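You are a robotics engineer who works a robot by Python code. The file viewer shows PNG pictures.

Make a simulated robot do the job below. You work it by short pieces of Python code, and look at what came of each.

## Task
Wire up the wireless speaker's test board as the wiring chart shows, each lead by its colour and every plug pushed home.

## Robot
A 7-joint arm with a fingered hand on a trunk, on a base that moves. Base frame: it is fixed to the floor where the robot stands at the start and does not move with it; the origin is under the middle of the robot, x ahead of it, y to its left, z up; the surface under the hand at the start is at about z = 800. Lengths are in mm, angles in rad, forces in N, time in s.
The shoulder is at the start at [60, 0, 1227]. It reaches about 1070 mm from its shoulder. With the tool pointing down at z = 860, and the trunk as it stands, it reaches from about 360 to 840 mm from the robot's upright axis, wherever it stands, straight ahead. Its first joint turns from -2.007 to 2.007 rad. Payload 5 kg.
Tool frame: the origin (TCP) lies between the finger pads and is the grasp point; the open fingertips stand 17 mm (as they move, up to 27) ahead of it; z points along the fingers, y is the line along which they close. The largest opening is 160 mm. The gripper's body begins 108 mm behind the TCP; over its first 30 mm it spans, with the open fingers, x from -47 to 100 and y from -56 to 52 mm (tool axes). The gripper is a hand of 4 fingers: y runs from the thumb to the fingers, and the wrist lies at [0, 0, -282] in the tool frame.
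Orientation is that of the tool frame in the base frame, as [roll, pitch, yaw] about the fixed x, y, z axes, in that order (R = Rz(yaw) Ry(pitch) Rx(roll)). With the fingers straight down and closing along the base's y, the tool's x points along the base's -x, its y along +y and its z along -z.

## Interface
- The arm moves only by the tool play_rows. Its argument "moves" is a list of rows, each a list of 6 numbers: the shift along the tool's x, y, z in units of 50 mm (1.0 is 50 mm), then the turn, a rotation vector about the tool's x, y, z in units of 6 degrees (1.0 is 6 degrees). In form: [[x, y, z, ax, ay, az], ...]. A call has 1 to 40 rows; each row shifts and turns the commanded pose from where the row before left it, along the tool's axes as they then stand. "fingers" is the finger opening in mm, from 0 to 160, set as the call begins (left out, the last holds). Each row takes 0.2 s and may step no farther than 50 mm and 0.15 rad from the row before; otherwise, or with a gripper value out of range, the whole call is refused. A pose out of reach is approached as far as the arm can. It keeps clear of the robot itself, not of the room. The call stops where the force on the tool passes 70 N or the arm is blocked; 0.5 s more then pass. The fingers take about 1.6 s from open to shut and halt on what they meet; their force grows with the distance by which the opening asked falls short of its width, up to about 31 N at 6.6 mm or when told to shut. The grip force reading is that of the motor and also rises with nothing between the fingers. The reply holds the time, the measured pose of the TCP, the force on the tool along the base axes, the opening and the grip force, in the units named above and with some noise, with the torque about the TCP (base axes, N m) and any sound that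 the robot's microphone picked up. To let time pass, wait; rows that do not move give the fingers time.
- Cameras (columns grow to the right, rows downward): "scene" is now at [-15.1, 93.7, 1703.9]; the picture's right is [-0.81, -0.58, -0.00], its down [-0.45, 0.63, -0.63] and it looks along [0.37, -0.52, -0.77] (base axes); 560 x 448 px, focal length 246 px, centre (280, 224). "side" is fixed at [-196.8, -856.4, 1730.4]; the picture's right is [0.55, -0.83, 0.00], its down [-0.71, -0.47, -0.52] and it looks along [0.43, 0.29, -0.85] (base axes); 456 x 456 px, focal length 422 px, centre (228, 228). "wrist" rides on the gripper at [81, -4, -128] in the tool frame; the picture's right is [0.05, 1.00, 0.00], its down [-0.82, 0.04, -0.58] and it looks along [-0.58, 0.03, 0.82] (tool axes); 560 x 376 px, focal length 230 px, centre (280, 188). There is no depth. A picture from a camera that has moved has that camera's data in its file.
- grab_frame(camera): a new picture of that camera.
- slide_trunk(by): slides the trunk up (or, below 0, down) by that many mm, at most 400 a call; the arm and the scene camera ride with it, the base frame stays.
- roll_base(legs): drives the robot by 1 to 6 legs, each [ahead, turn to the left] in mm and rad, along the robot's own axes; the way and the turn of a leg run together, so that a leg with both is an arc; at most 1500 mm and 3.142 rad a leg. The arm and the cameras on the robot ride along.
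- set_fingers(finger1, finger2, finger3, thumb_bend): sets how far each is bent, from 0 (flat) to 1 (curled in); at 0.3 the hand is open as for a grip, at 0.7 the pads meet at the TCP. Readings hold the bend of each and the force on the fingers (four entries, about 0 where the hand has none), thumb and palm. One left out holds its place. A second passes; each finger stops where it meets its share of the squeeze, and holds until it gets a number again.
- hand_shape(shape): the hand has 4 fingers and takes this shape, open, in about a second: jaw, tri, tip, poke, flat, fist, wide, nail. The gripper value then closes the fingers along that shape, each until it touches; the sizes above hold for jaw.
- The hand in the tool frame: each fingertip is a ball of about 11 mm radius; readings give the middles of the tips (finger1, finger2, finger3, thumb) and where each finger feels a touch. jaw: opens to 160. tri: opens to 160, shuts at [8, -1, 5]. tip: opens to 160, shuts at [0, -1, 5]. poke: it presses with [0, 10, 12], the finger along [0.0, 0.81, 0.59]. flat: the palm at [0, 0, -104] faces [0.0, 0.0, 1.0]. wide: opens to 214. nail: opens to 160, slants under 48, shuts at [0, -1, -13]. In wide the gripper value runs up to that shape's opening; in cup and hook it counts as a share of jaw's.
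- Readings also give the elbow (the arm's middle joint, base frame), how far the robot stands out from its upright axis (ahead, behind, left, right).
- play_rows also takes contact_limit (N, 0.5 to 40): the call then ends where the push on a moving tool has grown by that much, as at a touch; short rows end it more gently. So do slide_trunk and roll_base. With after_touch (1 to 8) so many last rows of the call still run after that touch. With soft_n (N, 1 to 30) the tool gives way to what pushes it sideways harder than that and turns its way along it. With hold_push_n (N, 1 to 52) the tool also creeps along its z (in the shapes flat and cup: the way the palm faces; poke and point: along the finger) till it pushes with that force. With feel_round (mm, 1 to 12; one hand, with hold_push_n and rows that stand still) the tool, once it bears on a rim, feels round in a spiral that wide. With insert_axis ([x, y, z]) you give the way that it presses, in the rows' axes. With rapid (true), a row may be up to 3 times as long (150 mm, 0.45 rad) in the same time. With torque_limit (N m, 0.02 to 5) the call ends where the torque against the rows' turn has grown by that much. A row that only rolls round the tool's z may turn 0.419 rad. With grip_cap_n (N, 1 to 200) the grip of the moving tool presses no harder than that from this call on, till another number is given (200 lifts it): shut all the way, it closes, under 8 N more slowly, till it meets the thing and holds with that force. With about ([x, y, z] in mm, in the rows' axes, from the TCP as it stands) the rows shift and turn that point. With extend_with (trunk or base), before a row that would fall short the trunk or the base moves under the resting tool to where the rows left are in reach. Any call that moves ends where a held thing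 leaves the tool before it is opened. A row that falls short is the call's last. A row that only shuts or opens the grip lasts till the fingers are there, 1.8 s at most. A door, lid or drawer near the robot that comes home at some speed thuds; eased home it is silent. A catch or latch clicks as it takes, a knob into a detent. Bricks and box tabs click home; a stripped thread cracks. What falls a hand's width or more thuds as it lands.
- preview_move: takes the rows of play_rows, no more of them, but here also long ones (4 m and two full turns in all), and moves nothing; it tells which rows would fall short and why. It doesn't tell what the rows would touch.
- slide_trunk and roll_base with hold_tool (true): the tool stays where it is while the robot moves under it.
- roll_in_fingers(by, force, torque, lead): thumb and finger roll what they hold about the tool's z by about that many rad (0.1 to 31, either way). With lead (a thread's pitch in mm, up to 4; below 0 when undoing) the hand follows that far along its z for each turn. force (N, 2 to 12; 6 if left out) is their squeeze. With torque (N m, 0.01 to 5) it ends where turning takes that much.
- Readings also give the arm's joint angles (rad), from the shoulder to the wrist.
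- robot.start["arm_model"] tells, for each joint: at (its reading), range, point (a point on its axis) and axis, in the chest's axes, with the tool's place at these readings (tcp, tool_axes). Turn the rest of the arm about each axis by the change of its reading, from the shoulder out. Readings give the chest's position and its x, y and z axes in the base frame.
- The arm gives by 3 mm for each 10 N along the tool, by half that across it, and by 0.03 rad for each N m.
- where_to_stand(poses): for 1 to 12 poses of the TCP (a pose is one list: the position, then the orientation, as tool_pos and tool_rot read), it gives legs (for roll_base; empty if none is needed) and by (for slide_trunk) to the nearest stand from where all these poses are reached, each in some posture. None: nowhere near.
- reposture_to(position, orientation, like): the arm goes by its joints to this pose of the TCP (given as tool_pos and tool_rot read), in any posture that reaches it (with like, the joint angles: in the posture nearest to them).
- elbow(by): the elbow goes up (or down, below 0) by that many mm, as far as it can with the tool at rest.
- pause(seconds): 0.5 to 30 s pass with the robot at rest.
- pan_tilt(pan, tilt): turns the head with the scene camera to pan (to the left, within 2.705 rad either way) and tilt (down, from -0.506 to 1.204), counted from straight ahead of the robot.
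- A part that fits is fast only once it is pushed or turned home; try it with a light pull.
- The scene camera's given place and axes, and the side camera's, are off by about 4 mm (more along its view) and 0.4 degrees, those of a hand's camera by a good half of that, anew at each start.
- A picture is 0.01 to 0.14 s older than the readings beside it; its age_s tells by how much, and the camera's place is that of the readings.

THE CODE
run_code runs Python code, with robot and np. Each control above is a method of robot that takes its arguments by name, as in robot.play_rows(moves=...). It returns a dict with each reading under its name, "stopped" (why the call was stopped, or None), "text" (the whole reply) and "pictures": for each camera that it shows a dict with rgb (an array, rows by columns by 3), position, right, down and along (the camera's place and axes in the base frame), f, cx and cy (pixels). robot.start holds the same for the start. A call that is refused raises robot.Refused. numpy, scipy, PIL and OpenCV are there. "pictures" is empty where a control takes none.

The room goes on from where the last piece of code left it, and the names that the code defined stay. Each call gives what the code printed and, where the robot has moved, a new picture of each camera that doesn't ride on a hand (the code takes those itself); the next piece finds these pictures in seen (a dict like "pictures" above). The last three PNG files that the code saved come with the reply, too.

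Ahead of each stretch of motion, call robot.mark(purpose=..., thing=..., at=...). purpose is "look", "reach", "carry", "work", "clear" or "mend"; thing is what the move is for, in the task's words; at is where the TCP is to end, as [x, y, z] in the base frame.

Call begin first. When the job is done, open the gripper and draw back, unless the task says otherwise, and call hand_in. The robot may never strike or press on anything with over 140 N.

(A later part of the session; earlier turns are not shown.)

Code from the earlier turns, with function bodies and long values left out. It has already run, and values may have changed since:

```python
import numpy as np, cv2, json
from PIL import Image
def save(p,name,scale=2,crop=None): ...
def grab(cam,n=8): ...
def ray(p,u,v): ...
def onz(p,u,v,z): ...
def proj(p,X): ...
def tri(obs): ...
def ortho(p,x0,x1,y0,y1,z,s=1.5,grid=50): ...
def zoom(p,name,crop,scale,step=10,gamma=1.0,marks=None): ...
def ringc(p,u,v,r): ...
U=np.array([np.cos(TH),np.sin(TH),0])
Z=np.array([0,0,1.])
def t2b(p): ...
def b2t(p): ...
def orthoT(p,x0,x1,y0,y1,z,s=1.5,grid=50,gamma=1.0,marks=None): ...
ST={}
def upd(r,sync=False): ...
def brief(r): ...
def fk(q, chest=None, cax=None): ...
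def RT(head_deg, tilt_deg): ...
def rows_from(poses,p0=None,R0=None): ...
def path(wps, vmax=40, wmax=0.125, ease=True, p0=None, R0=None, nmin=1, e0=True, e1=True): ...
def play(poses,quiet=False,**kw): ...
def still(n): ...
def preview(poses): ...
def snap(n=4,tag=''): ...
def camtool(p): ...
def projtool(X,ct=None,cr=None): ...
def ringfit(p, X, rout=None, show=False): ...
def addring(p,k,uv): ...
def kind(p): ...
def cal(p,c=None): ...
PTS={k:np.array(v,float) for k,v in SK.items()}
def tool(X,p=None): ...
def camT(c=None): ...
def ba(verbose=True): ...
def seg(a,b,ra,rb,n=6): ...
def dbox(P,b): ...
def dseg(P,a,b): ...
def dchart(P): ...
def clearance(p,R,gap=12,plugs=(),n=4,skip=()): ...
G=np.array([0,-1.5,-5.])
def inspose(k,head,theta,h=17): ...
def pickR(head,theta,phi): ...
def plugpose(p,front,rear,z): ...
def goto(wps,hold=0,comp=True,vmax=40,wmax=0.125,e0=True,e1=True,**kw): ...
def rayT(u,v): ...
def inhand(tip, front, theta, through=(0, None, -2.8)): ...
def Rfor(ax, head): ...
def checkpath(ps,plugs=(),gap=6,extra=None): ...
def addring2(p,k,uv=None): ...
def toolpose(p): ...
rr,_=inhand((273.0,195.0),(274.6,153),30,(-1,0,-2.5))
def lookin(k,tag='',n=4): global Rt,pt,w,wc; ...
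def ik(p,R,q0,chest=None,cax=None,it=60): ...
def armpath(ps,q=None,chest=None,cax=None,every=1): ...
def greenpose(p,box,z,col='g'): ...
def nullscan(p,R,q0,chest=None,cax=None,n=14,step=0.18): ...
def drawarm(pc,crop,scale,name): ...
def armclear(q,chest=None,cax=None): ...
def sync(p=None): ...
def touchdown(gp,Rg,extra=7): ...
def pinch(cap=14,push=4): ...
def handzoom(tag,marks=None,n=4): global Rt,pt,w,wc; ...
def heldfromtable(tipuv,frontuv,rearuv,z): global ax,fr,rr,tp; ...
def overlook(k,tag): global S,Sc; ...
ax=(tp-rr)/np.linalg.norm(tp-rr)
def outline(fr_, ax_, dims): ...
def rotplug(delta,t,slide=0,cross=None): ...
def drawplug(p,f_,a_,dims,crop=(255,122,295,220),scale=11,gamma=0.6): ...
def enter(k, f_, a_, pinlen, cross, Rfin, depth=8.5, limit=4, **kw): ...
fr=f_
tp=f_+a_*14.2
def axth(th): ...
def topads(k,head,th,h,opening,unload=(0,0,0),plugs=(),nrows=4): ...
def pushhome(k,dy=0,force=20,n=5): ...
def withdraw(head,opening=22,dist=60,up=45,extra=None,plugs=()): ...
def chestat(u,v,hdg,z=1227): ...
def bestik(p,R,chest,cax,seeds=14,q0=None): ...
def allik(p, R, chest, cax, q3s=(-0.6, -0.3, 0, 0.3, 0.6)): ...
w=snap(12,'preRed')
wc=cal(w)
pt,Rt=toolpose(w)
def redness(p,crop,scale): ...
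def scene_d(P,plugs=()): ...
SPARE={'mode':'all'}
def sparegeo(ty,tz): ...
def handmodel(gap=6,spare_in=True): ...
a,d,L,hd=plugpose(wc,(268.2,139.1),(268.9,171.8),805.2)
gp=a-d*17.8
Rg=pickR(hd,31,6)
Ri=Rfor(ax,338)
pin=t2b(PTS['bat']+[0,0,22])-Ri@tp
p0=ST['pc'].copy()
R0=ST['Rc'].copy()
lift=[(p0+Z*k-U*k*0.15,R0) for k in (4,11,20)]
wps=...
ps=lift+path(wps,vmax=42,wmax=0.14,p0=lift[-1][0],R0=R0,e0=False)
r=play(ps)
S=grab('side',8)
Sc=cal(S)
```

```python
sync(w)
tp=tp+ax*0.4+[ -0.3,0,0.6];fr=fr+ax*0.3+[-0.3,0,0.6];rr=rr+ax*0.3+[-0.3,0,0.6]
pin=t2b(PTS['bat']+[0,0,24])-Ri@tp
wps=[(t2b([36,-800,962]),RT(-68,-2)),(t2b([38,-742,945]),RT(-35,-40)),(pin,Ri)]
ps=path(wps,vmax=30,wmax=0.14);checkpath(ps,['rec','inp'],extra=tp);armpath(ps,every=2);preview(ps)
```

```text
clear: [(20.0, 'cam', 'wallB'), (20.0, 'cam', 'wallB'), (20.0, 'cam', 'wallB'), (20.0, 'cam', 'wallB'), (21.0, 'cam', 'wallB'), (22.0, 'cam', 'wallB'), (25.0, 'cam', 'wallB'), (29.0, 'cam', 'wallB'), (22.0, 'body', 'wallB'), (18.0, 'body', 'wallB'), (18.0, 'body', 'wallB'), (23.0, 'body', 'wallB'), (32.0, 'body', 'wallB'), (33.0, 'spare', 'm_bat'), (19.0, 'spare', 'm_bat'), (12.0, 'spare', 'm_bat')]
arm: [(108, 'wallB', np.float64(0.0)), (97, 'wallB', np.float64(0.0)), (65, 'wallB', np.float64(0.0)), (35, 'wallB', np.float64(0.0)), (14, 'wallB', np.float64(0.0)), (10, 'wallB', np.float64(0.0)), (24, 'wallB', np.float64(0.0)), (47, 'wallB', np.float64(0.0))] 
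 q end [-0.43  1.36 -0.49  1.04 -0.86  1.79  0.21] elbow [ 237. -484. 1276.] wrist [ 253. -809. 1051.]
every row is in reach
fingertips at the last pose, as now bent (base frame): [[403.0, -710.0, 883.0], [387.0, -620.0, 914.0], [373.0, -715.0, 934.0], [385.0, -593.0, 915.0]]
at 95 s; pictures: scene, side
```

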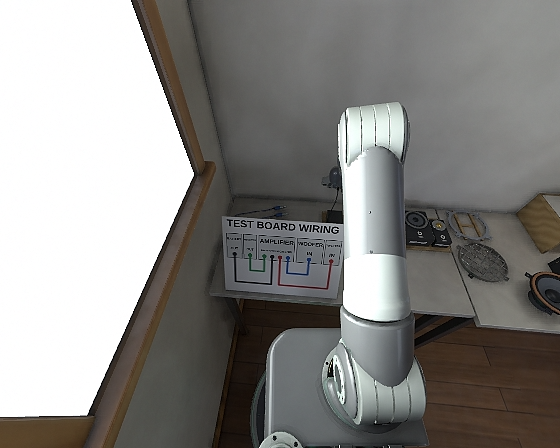

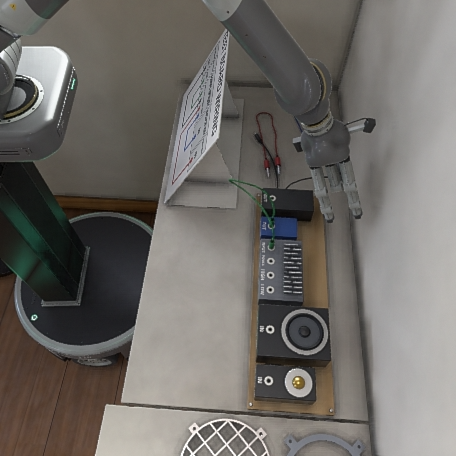

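```python
wps=[(t2b([40,-792,965]),RT(-62,5)),(t2b([42,-735,945]),RT(-27,-34)),(pin,Ri)]
ps=path(wps,vmax=30,wmax=0.14);checkpath(ps,['rec','inp'],extra=tp);armpath(ps,every=2)
r=play(ps);print(armclear(r['joint angles']))
overlook('bat','overBat')
```

```text
clear: [(22.0, 'cam', 'wallB'), (27.0, 'cam', 'wallB'), (32.0, 'spare', 'wallB'), (37.0, 'spare', 'wallB'), (41.0, 'spare', 'wallB'), (43.0, 'spare', 'wallB'), (45.0, 'spare', 'wallB'), (48.0, 'spare', 'wallB'), (51.0, 'spare', 'wallB'), (55.0, 'spare', 'wallB'), (60.0, 'spare', 'wallB'), (61.0, 'tips', 'loop_green'), (58.0, 'spare', 'm_bat'), (45.0, 'spare', 'm_bat'), (30.0, 'spare', 'm_bat'), (18.0, 'spare', 'm_bat'), (12.0, 'spare', 'm_bat')]
arm: [(110, 'wallB', np.float64(0.0)), (113, 'wallB', np.float64(0.0)), (100, 'wallB', np.float64(0.0)), (80, 'wallB', np.float64(0.0)), (65, 'wallB', np.float64(0.0)), (58, 'wallB', np.float64(0.0)), (55, 'wallB', np.float64(0.0)), (53, 'wallB', np.float64(0.0)), (53, 'wallB', np.float64(0.0))] 
 q end [-0.43  1.36 -0.49  1.04 -0.86  1.79  0.21] elbow [ 237. -484. 1276.] wrist [ 253. -809. 1051.]
t 98.7 stop: None | tcp(T) [  29.6 -717.1  908.3] F(T) [-0.7  0.2  1. ] M(T) [-0.01 -0.03  0.03] gap 2.1 gf 4.0 ff [0.1, 4.0, 0.0, 0.0, 4.0, 0.0]
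   cmd-meas [-1.3 -0.9 -0.1] [ 0.08 -0.07 -0.22] q [-0.438, 1.351, -0.482, 1.042, -0.871, 1.789, 0.216] elbow(T) [ 239. -483. 1277.] chest [87.0, -44.7, 1227.8]
   tips [[29.4, 100.4, 1.9], [-0.4, 10.9, -11.2], [-29.4, 99.8, 1.6], [0.1, -16.7, -13.6]]
   >> touch: [-, [-0.7, 3.6, -2.6], -, [-0.3, -7.8, -2.4]]
   >> joints allow a turn about the tool's z of: [3.491, -3.316]
([(55, 'wallB'), (81, 'chart')], array([ 238., -483., 1278.]), array([ 256., -807., 1053.]))
tip [  32.7 -714.7  886.2] socket [  30.6 -716.1  861. ] axis [-0.    -0.002 -1.   ] px [[275.2, 140.7], [274.6, 156.1], [273.4, 199.3]]
at 99 s; pictures: scene, side, a.png, w.png, s.png
```

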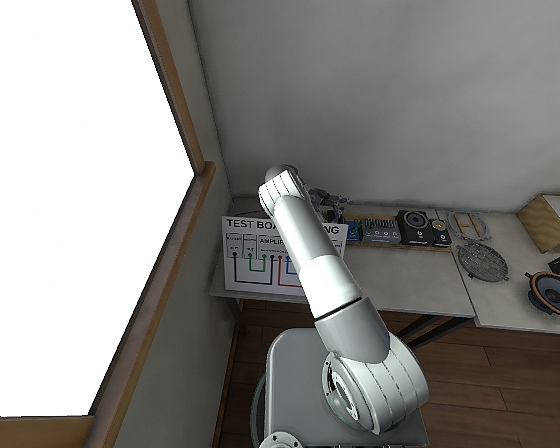

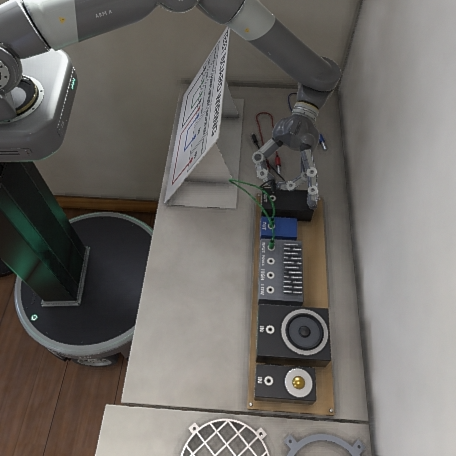

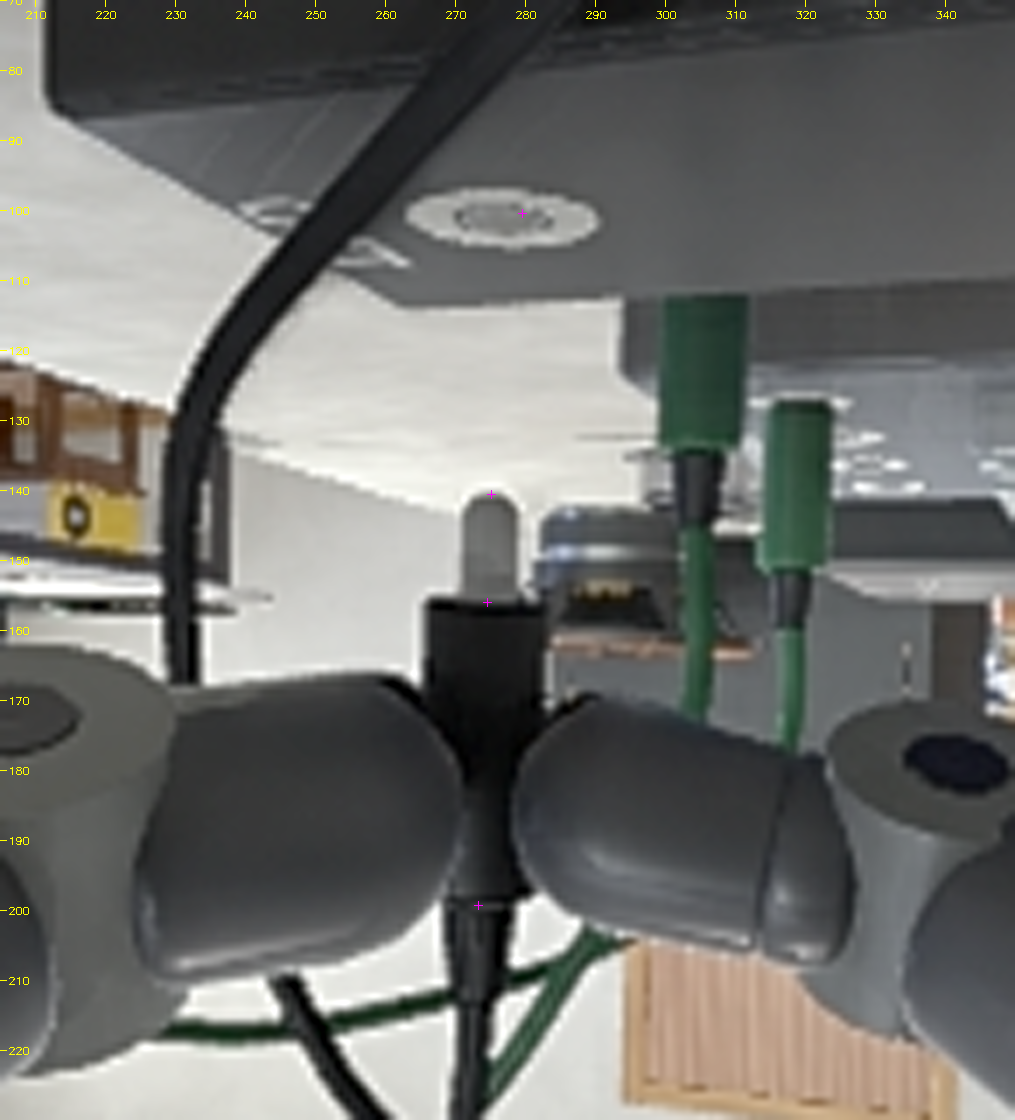

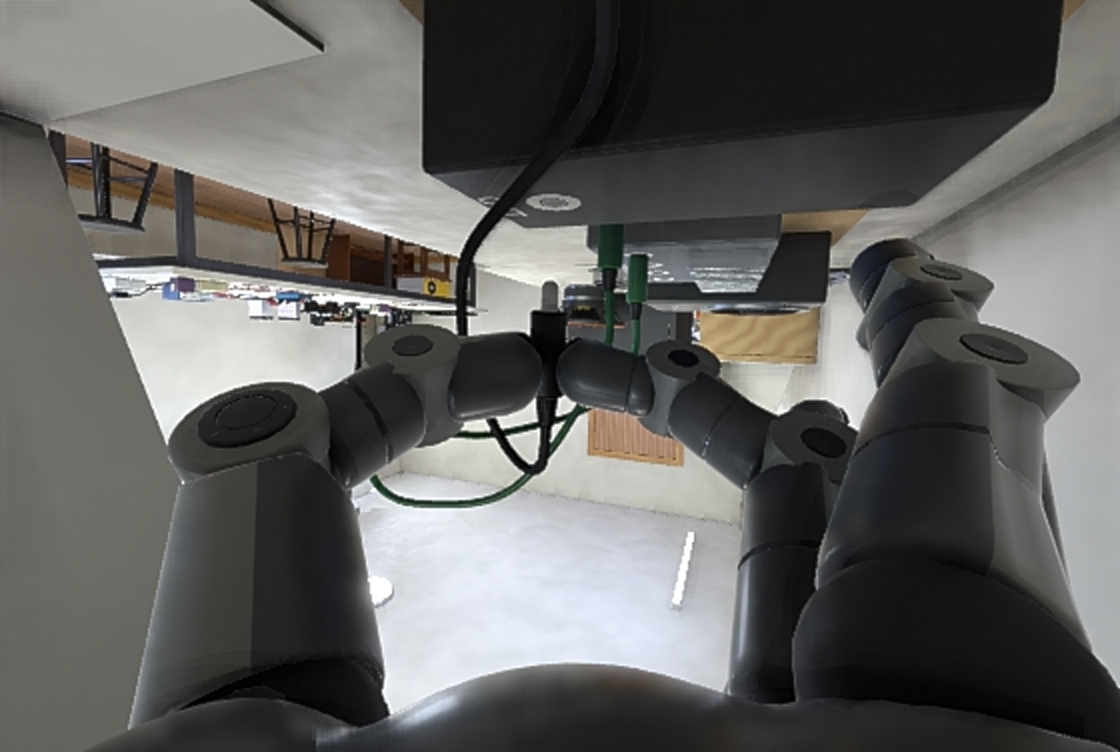

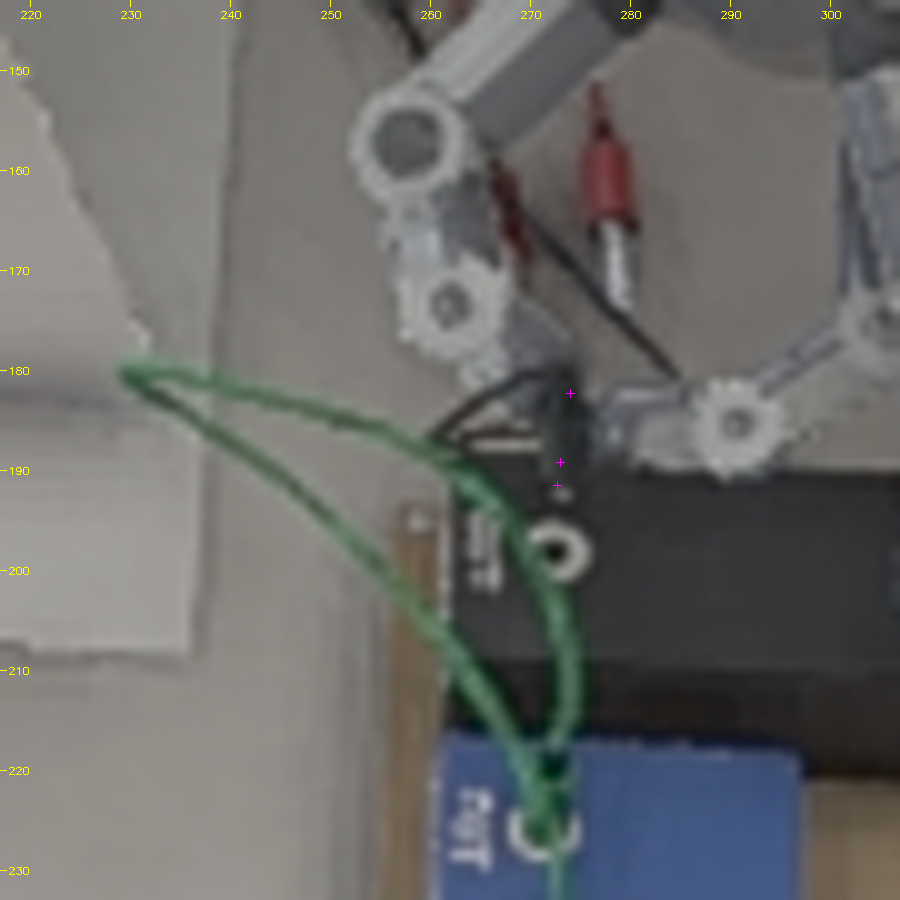

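```python
r=upd(robot.set_fingers(finger1=0.0));brief(r);print(r['bend'])
handzoom('overBat2',n=6)
uvb=ringfit(wc,onz(wc,276.6,101,PTS['bat'][2]));print('ring',uvb,proj(wc,t2b(PTS['bat'])))
zoom(w,'a.png',(235,85,320,230),7,gamma=0.5,marks=np.r_[projtool(np.array([tp,fr,rr]),*camT()),uvb[None]]);
```

```text
t 99.6 stop: None | tcp(T) [  30.4 -716.   908. ] F(T) [ 0.4 -0.3 -0.4] M(T) [ 0.   -0.06 -0.01] gap 121.0 gf 4.2 ff [0.0, 4.0, 0.0, 0.0, 3.9, 0.0]
   cmd-meas [-2.1 -2.   0.2] [ 0.05  0.07 -0.01] q [-0.436, 1.353, -0.482, 1.038, -0.871, 1.791, 0.215] elbow(T) [ 235. -485. 1279.] chest [87.3, -45.0, 1227.7]
   tips [[29.8, 116.6, -7.5], [-0.4, 10.9, -11.2], [-30.2, 103.9, 0.1], [0.1, -16.7, -13.6]]
   >> mean force: [-0.11, 0.04, -0.11]
   >> touch: [-, [-0.6, 3.1, -2.1], -, [-1.0, -8.0, -2.0]]
[0.09, 0.74, 0.2, 0.6]
ring [276.47328319 103.26080204] [278.96727897 102.78870325]
at 100 s; pictures: scene, side, a.png
```

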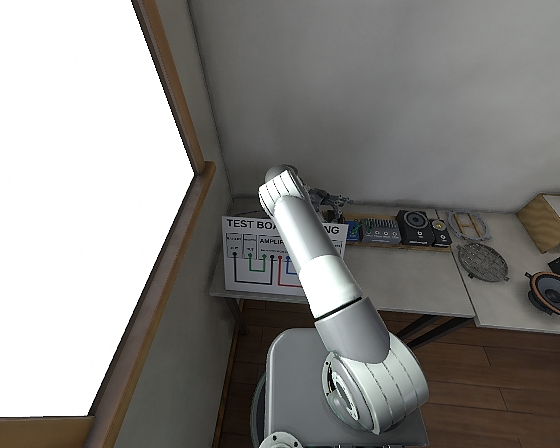

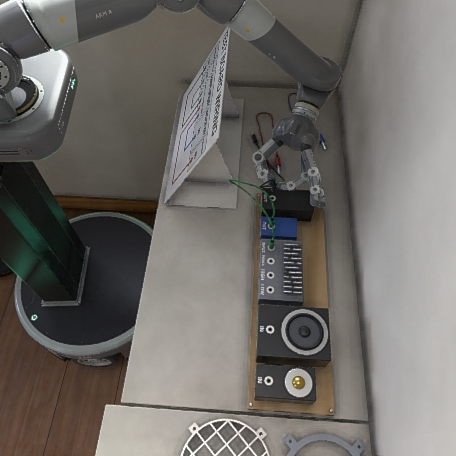

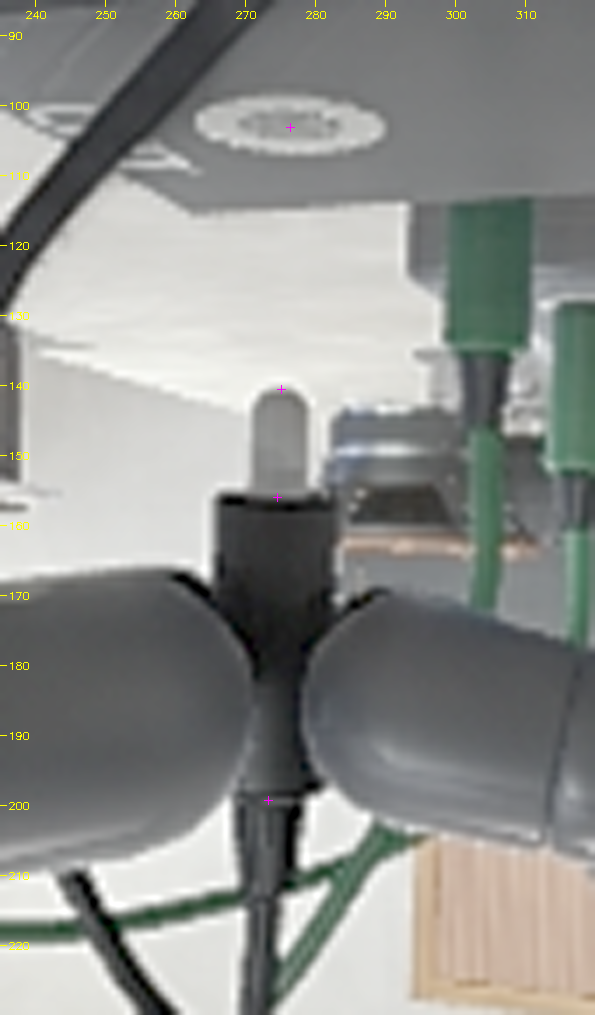

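```python
def localsock(k,uv,bias=(0,0,0)):
    # socket from the model, shifted sideways and in height to fit the ring seen in the last wrist picture
    s_=t2b(PTS[k]+np.array(bias));o,d_=ray(wc,*uv);hdir=(s_-o)*[1,1,0];dist=np.linalg.norm(hdir);hdir/=dist
    return o+d_*dist/(d_@hdir)
robot.mark(purpose='work',thing='black plug into BATTERY OUT',at=list(t2b(PTS['bat'])-Ri@fr))
sk=localsock('bat',uvb,(0.8,-0.3,0));print(b2t(sk).round(1),'tip',b2t(pt+Rt@tp).round(1))
sync(w);R0=Ri.copy()
r=play(path([(sk+Z*3.5-R0@tp,R0)],vmax=8,nmin=4))
handzoom('overBat3',n=6)
uv0=proj(wc,sk);uvb=ringfit(wc,sk);print('ring',uvb,uv0,'tip',b2t(pt+Rt@tp).round(1))
zoom(w,'a.png',(235,105,320,230),8,gamma=0.5,marks=np.r_[projtool(np.array([tp,fr,rr]),*camT()),uv0[None]]);
S=grab('side',8);Sc=cal(S);zoom(S,'s.png',(255,170,300,210),22,gamma=0.6,marks=proj(Sc,np.array([tp,fr,rr])@Rt.T+pt));
```

```text
[  32.  -715.   861.6] tip [  33.6 -715.6  885. ]
t 100.9 stop: None | tcp(T) [  26.9 -716.3  888.4] F(T) [-0.3 -0.2 -0.1] M(T) [ 0.05  0.02 -0.02] gap 122.9 gf 3.9 ff [0.0, 4.0, 0.1, 0.0, 3.9, 0.0]
   cmd-meas [ 2.7 -0.5 -0.1] [-0.51 -0.06 -0.03] q [-0.424, 1.398, -0.476, 1.002, -0.866, 1.794, 0.216] elbow(T) [ 229. -488. 1261.] chest [87.3, -45.0, 1227.7]
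   tips [[30.2, 118.9, -9.9], [-0.4, 10.9, -11.2], [-30.2, 103.9, 0.1], [0.4, -16.1, -13.9]]
   >> touch: [-, [-1.3, 4.5, -2.7], -, [-1.4, -8.1, -2.4]]
   >> joints allow a turn about the tool's z of: [3.316, -3.316]
ring [273.48034581 133.90338439] [273.22438495 133.97012831] tip [  29.5 -715.5  865.4]
at 101 s; pictures: scene, side, a.png, s.png
```

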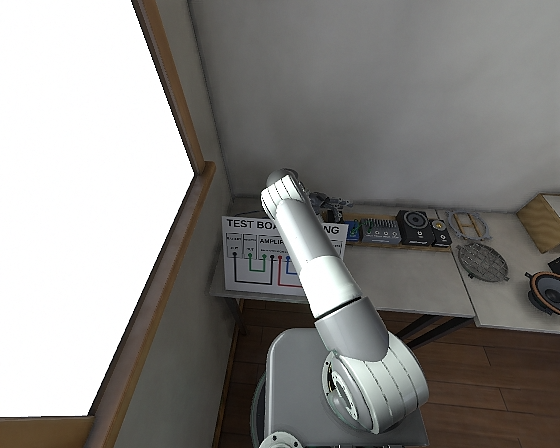

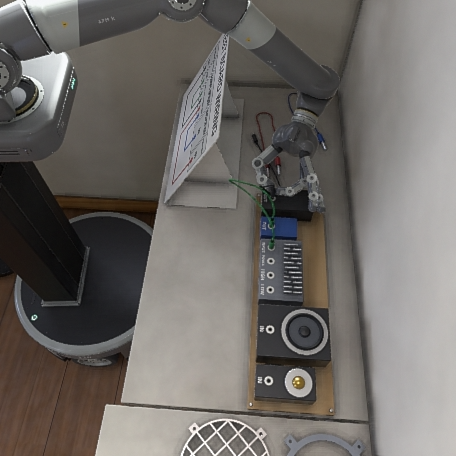

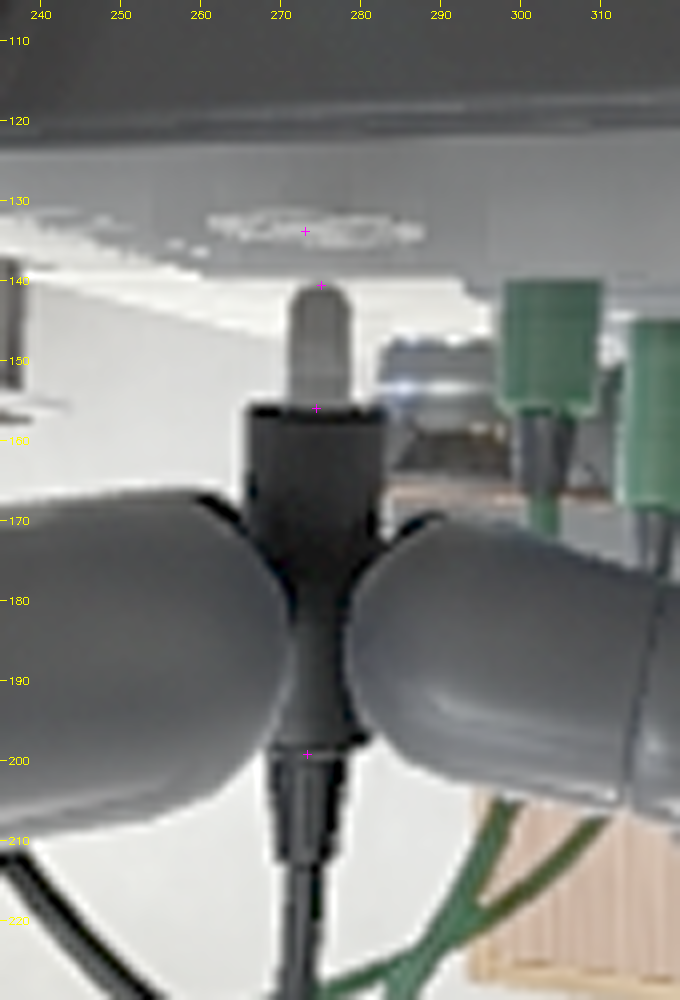

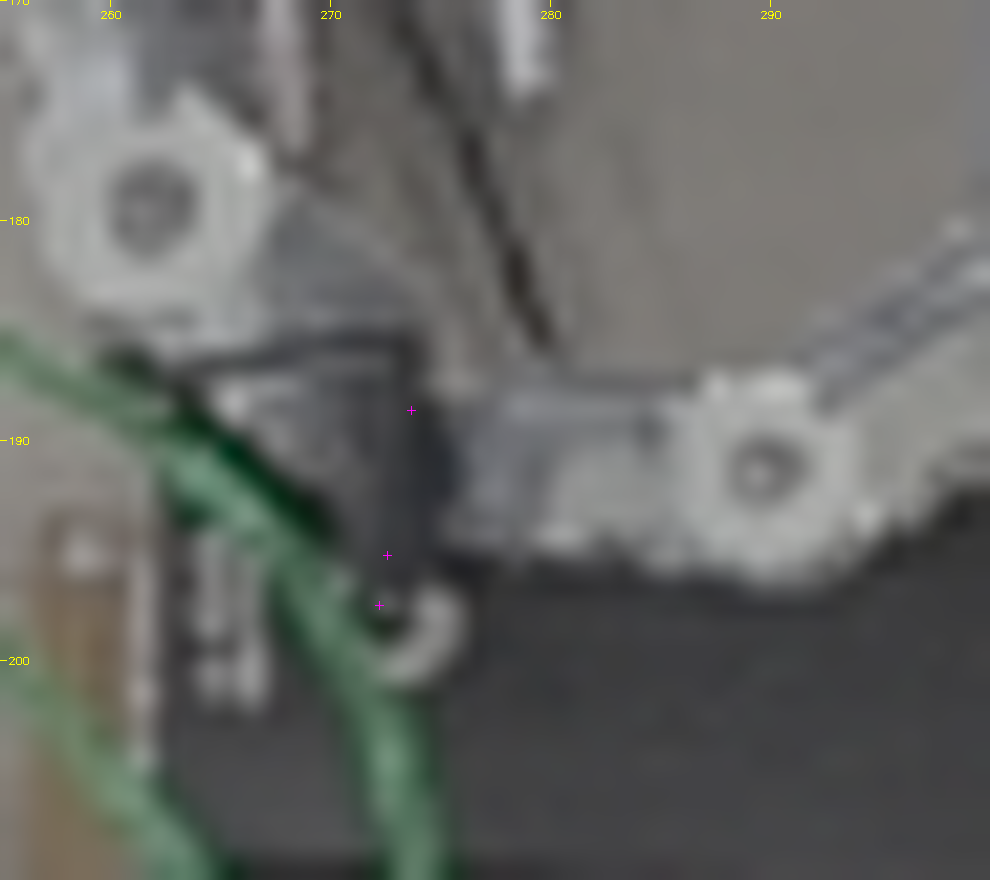

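```python
p0=ST['pc'].copy();R0=ST['Rc'].copy();lat=t2b([2.0,0.2,0])
ps=[(p0+lat*f+Z*z,R0) for f,z in ((0.6,-0.5),(1,-1.5),(1,-3),(1,-4.2),(1,-5.4),(1,-6.6),(1,-7.8),(1,-9),(1,-10.2))]
r=play(ps,contact_limit=3)
lookin('bat')
```

```text
t 103.0 stop: None | tcp(T) [  29.8 -716.1  878.7] F(T) [0.3 0.4 2.1] M(T) [-0.04  0.   -0.01] gap 122.9 gf 4.3 ff [0.4, 4.4, 0.0, 0.1, 4.1, 0.0]
   cmd-meas [ 1.8 -0.5 -0.6] [-0.37  0.06  0.06] q [-0.422, 1.419, -0.473, 0.979, -0.864, 1.798, 0.222] elbow(T) [ 232. -487. 1249.] chest [87.2, -44.9, 1227.7]
   tips [[30.2, 118.9, -9.9], [-0.4, 10.9, -11.2], [-30.2, 103.9, 0.1], [0.4, -16.1, -13.9]]
   >> touch: [-, [-1.8, 3.7, -1.4], -, [-4.7, -6.7, -2.3]]
   >> joints allow a turn about the tool's z of: [3.316, -3.316]
tip if unslipped [  32.3 -715.2  855.2] front [  32.3 -715.2  864.8] socket [  30.6 -716.1  861. ]
at 103 s; pictures: scene, side, a.png
```

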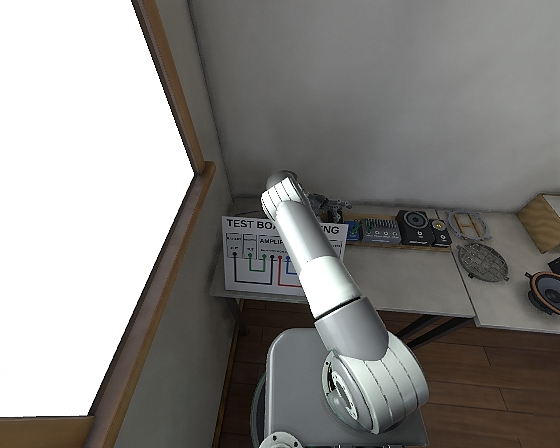

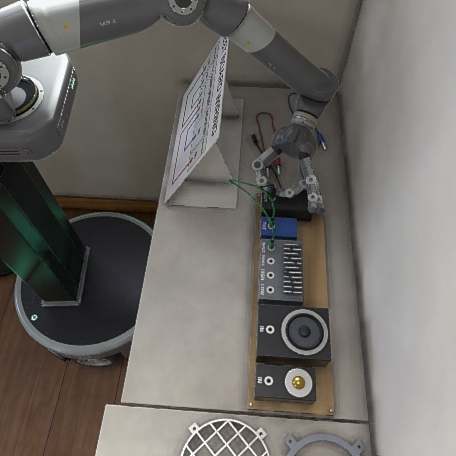

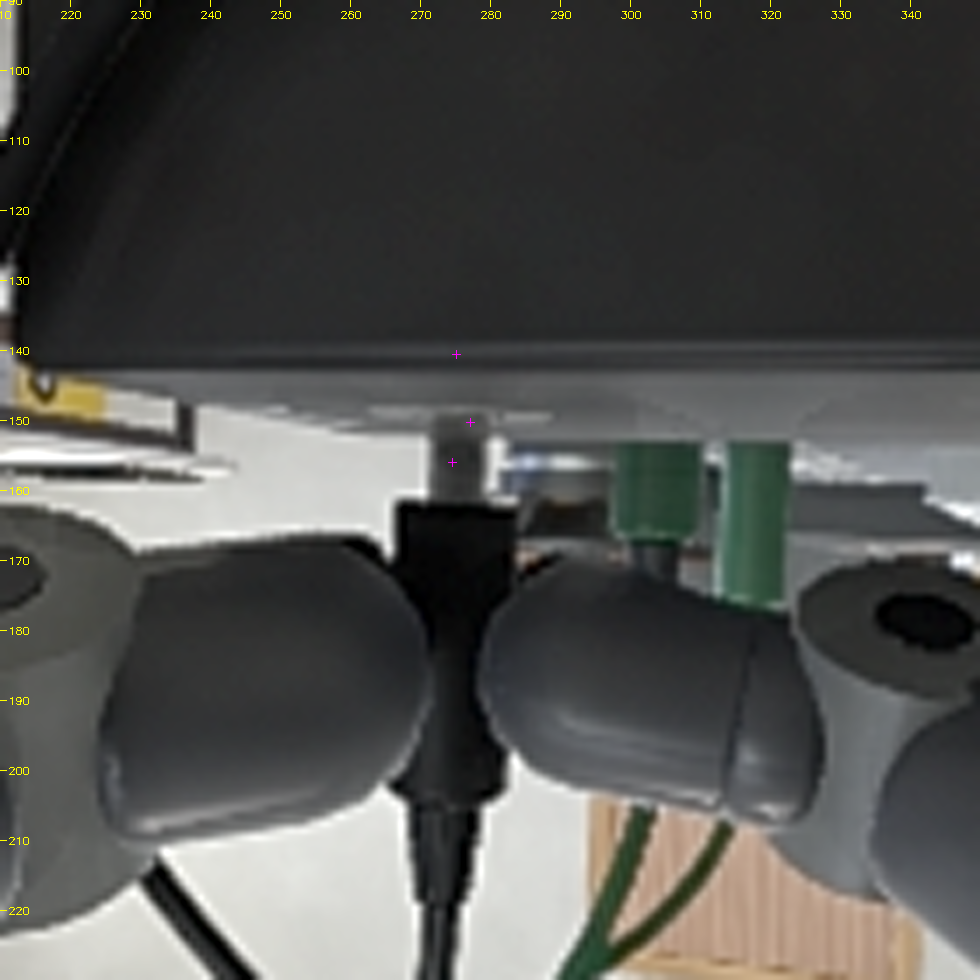

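```python
r=play(still(2),grip_cap_n=36)
print(r['bend'])
lookin('bat')
```

```text
t 103.8 stop: None | tcp(T) [  29.8 -716.1  878.4] F(T) [-0.5 -0.1  1. ] M(T) [-0.02  0.   -0.01] gap 131.5 gf 3.7 ff [0.0, 4.2, 0.1, 0.0, 3.7, 0.0]
   cmd-meas [ 1.8 -0.5 -0.3] [-0.37  0.06 -0.06] q [-0.422, 1.419, -0.471, 0.981, -0.862, 1.798, 0.223] elbow(T) [ 232. -487. 1249.] chest [87.2, -44.9, 1227.7]
   tips [[30.1, 126.8, -18.5], [-0.4, 10.9, -11.2], [-30.2, 103.9, 0.1], [0.4, -16.1, -13.9]]
   >> mean force: [0.04, -0.3, 0.93]
   >> touch: [-, [-2.1, 3.6, -0.8], -, [-3.4, -6.9, -2.2]]
   >> joints allow a turn about the tool's z of: [3.316, -3.316]
[0.0, 0.74, 0.2, 0.6]
tip if unslipped [  32.2 -715.   855. ] front [  32.3 -715.   864.6] socket [  30.6 -716.1  861. ]
at 104 s; pictures: scene, side, a.png
```

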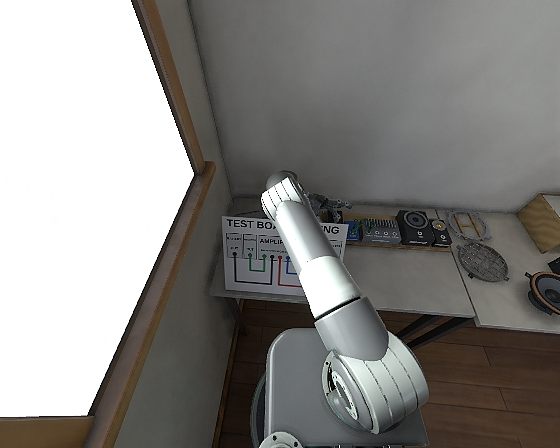

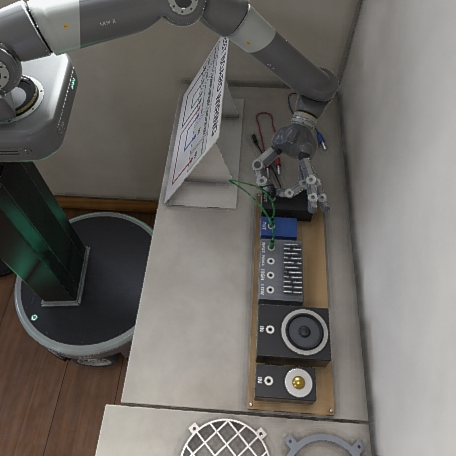

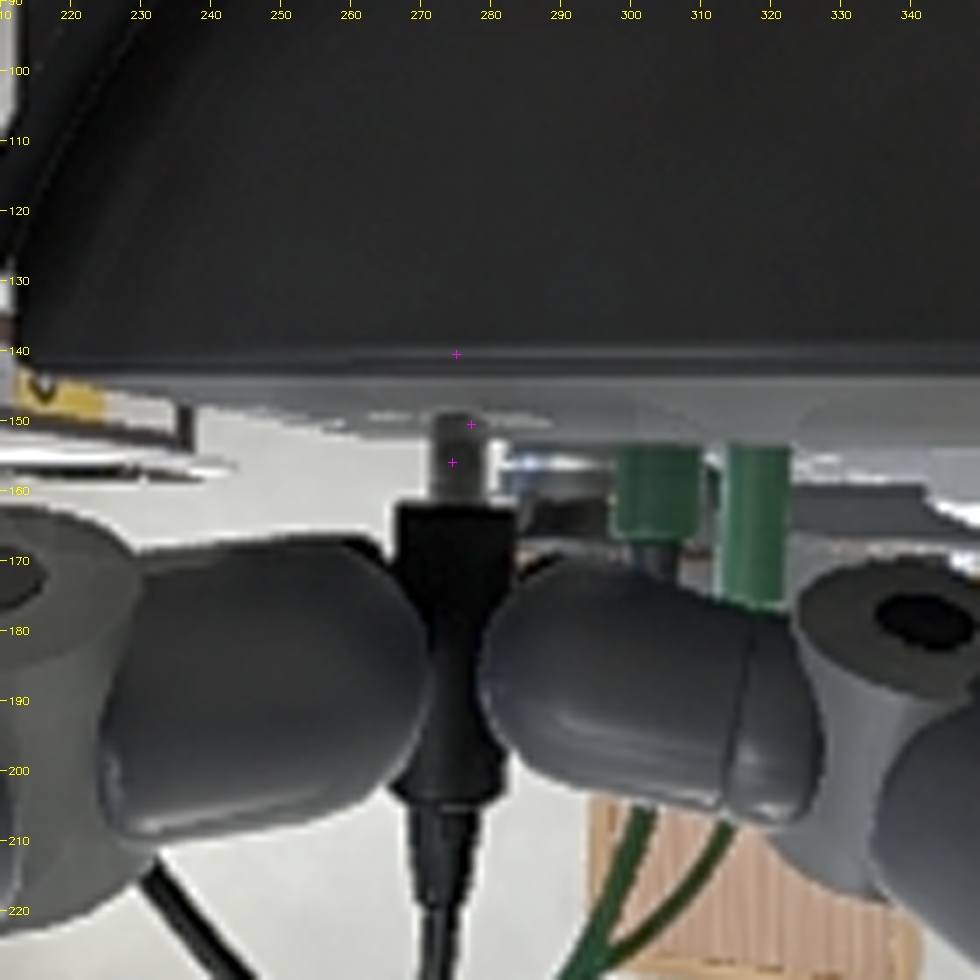

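```python
p0=ST['pc'].copy();R0=ST['Rc'].copy()
r=play([(p0-Z*0.3,R0)],fingers=0,grip_cap_n=36)
r=upd(robot.set_fingers(finger1=0.0));brief(r)
lookin('bat')
```

```text
t 104.5 stop: None | tcp(T) [  29.8 -716.1  878.4] F(T) [ 0.9 -0.5  0.8] M(T) [-0.07  0.    0.03] gap 2.0 gf 15.4 ff [1.6, 11.1, 0.0, 0.0, 12.0, 0.0]
   cmd-meas [ 1.8 -0.5 -0.6] [-0.37  0.06 -0.06] q [-0.422, 1.419, -0.471, 0.981, -0.862, 1.798, 0.223] elbow(T) [ 232. -487. 1249.] chest [87.2, -44.9, 1227.7]
   tips [[30.4, 119.2, -10.1], [-0.4, 10.9, -11.2], [-29.6, 109.8, -3.7], [0.4, -16.1, -13.9]]
   >> touch: [[34.3, 94.5, -24.8], [-3.1, 4.1, -1.2], -, [-3.2, -6.9, -1.2]]
   >> joints allow a turn about the tool's z of: [3.316, -3.316]
t 105.4 stop: None | tcp(T) [  29.8 -716.   878.4] F(T) [-0.1 -0.3  0.2] M(T) [ 0.02 -0.03 -0.01] gap 130.4 gf 13.2 ff [0.0, 13.3, 0.0, 0.0, 13.1, 0.0]
   cmd-meas [ 1.8 -0.6 -0.6] [-0.37  0.06 -0.06] q [-0.422, 1.419, -0.471, 0.981, -0.862, 1.798, 0.222] elbow(T) [ 232. -487. 1249.] chest [87.2, -44.9, 1227.7]
   tips [[29.1, 126.4, -15.1], [-0.4, 10.9, -11.2], [-30.4, 102.2, 0.6], [0.4, -16.1, -13.9]]
   >> mean force: [0.24, -0.42, 0.84]
   >> touch: [-, [-2.9, 3.2, -1.2], -, [-3.1, -6.9, -2.1]]
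tip if unslipped [  32.3 -714.9  855. ] front [  32.3 -714.9  864.6] socket [  30.6 -716.1  861. ]
at 105 s; pictures: scene, side, a.png
```

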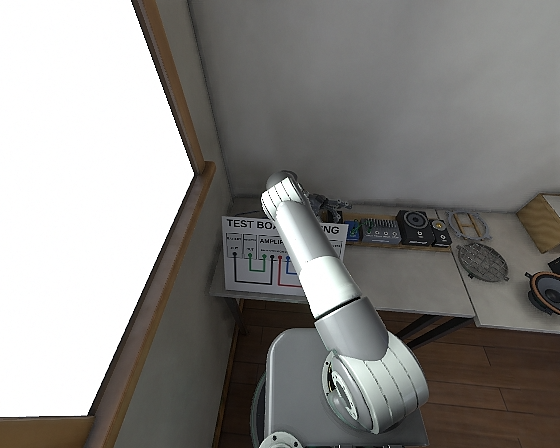

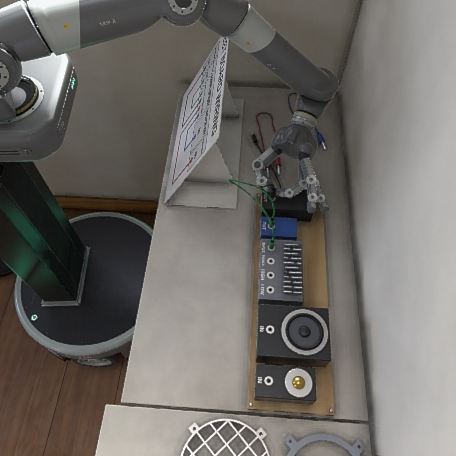

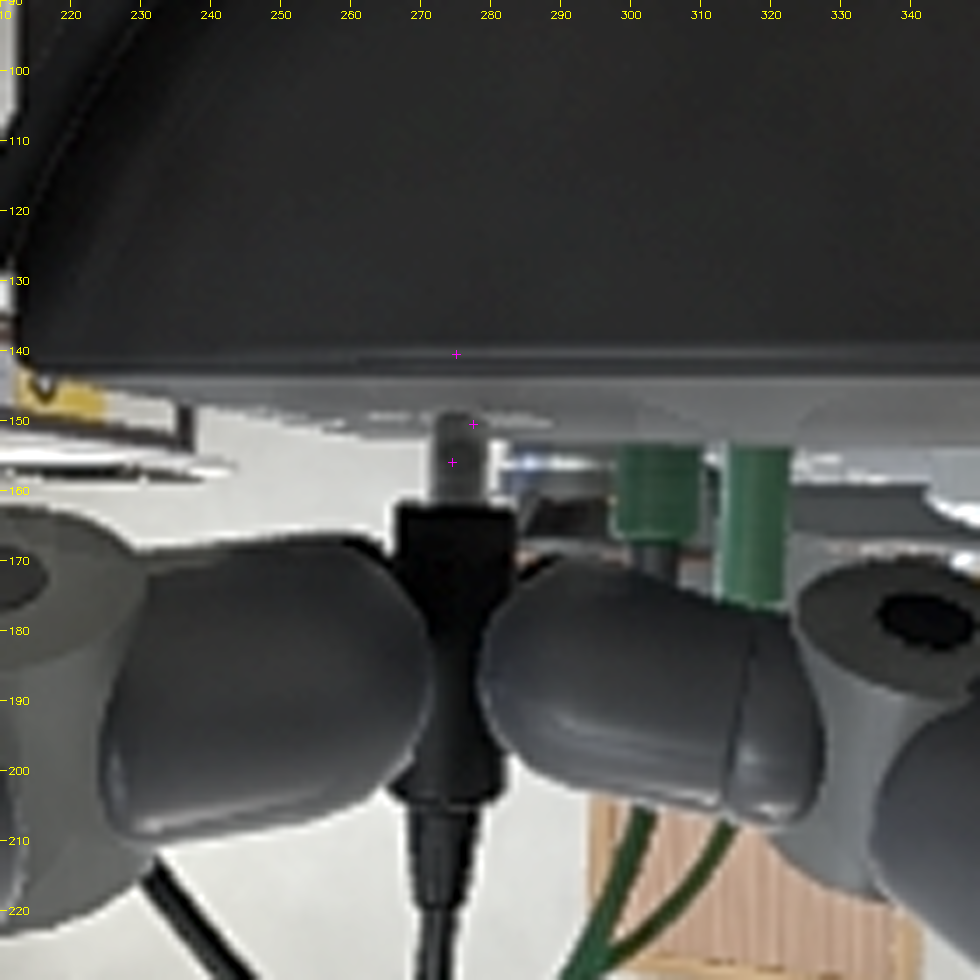

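```python
p0=ST['pc'].copy();R0=ST['Rc'].copy()
ps=[(p0+Z*z,R0) for z in (-1,-2,-3,-4,-5,-6)]
r=play(ps,contact_limit=5.5)
lookin('bat')
```

```text
t 107.0 stop: stopped in row 6: the force on the tool changed by as much as was asked; the commanded pose now lies on the row's line, as far along as the tool got | tcp(T) [  30.6 -716.2  877.2] F(T) [-0.7  0.8 -1. ] M(T) [ 0.01  0.02 -0.04] gap 129.8 gf 12.9 ff [0.0, 13.1, 0.0, 0.1, 12.9, 0.0]
   cmd-meas [0. 0. 0.] [-0.42  0.08  0.04] q [-0.421, 1.426, -0.471, 0.974, -0.862, 1.798, 0.223] elbow(T) [ 233. -487. 1250.] chest [87.3, -45.1, 1227.6]
   tips [[29.1, 126.4, -15.1], [-0.4, 10.9, -11.2], [-30.4, 102.2, 0.6], [0.4, -15.5, -13.3]]
   >> touch: [-, [-2.6, 4.3, -2.0], -, [-3.2, -6.7, -0.7]]
   >> joints allow a turn about the tool's z of: [3.316, -3.316]
   >> stopped in row 6: the force on the tool changed by as much as was asked; the commanded pose now lies on the row's line, as far along as the tool got
tip if unslipped [  32.6 -715.5  852.4] front [  32.7 -715.5  862. ] socket [  30.6 -716.1  861. ]
at 107 s; pictures: scene, side, a.png
```

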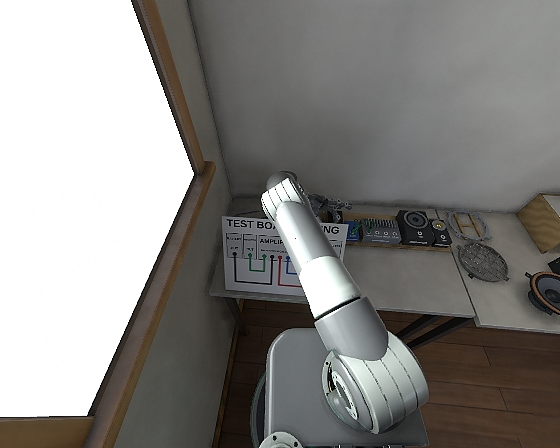

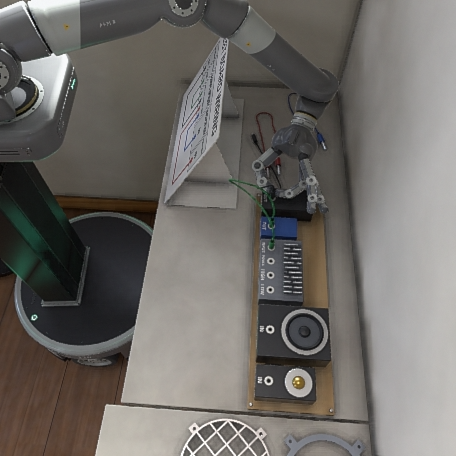

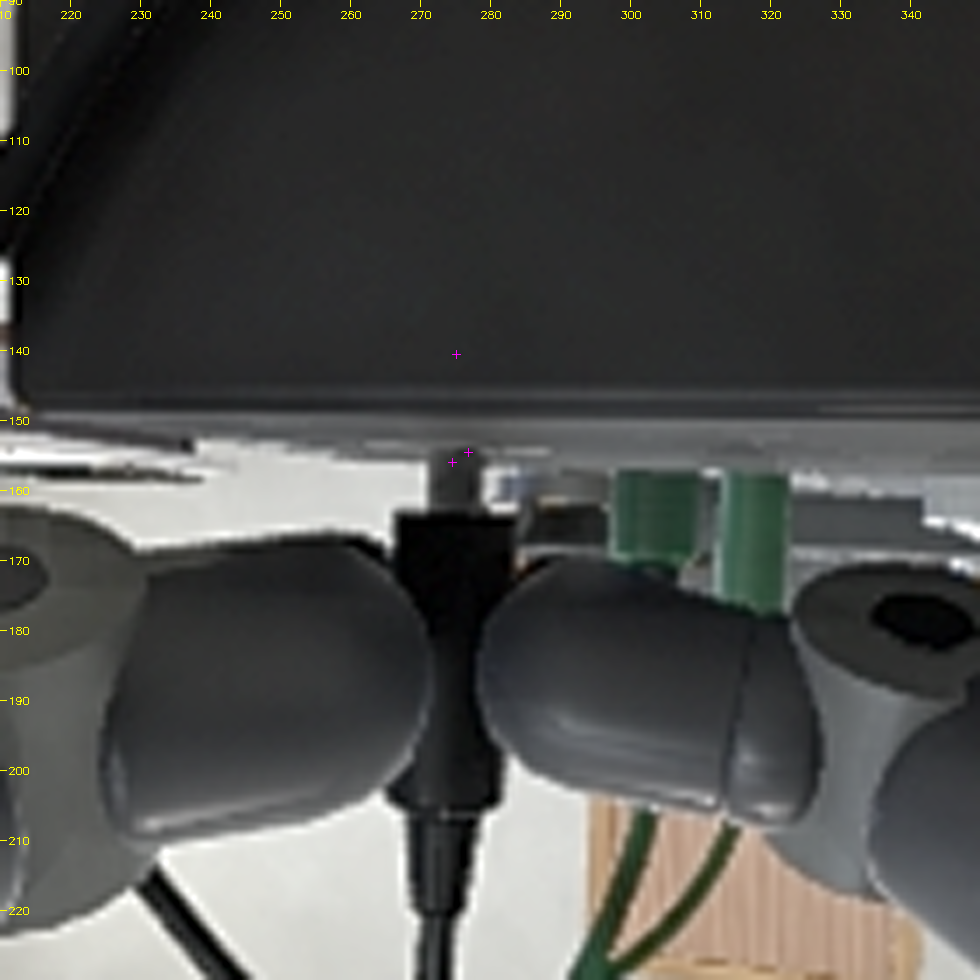

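```python
p0=ST['pc'].copy();R0=ST['Rc'].copy()
r=play([(p0-Z*0.3,R0),(p0-Z*0.8,R0)],fingers=0,grip_cap_n=200)
r=upd(robot.set_fingers(finger1=0.0));brief(r)
p0=ST['pc'].copy()
ps=[(p0+Z*z,R0) for z in (-1.2,-2.4,-3.6,-4.8,-6,-7)]
r=play(ps,contact_limit=13)
lookin('bat')
```

```text
t 107.9 stop: None | tcp(T) [  30.5 -716.6  877.3] F(T) [ 1.   0.4 -0.1] M(T) [-0.07 -0.03 -0.02] gap 1.4 gf 23.0 ff [3.8, 12.5, 0.0, 0.1, 16.9, 0.1]
   cmd-meas [ 0.1  0.4 -0.9] [-0.34  0.05  0.01] q [-0.421, 1.426, -0.471, 0.974, -0.86, 1.796, 0.225] elbow(T) [ 233. -487. 1250.] chest [87.3, -44.8, 1227.8]
   tips [[29.9, 118.5, -8.7], [-0.4, 10.9, -11.2], [-29.7, 107.6, -2.0], [0.4, -15.5, -13.3]]
   >> touch: [[33.4, 94.3, -29.6], [-4.6, 4.4, -1.2], -, [-0.7, -7.2, -0.9]]
   >> joints allow a turn about the tool's z of: [3.316, -3.316]
t 108.8 stop: None | tcp(T) [  30.5 -716.4  877.4] F(T) [ 2.1 -0.1  0.2] M(T) [-0.03 -0.03 -0.02] gap 128.4 gf 20.8 ff [0.2, 19.9, 0.1, 0.0, 21.0, 0.0]
   cmd-meas [ 0.1  0.2 -1. ] [-0.42  0.08  0.04] q [-0.421, 1.426, -0.471, 0.974, -0.862, 1.798, 0.222] elbow(T) [ 233. -487. 1250.] chest [87.4, -44.8, 1227.7]
   tips [[30.7, 123.6, -13.7], [-0.4, 10.9, -11.2], [-29.8, 100.1, 2.2], [0.4, -15.5, -13.3]]
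   >> mean force: [1.82, 1.24, 0.67]
   >> touch: [-, [-3.0, 4.3, -0.8], -, [-1.4, -6.9, -1.1]]
t 110.6 stop: None | tcp(T) [  29.7 -715.4  872. ] F(T) [0.2 1.3 8.6] M(T) [-0.03 -0.01  0.  ] gap 131.5 gf 20.8 ff [0.8, 19.3, 0.1, 0.0, 21.6, 0.0]
   cmd-meas [ 0.9 -0.8 -2.6] [-0.38 -0.18 -0.04] q [-0.419, 1.436, -0.471, 0.963, -0.862, 1.798, 0.227] elbow(T) [ 234. -489. 1246.] chest [87.1, -44.4, 1227.7]
   tips [[29.9, 128.0, -19.2], [-0.6, 9.3, -10.8], [-29.8, 100.1, 2.2], [0.4, -15.5, -13.3]]
   >> touch: [[35.6, 88.8, -42.1], [0.3, 4.0, -1.7], -, [0.8, -8.0, -0.7]]
   >> joints allow a turn about the tool's z of: [3.316, -3.316]
tip if unslipped [  31.1 -715.   850.4] front [  31.1 -714.9  860. ] socket [  30.6 -716.1  861. ]
at 111 s; pictures: scene, side, a.png
```

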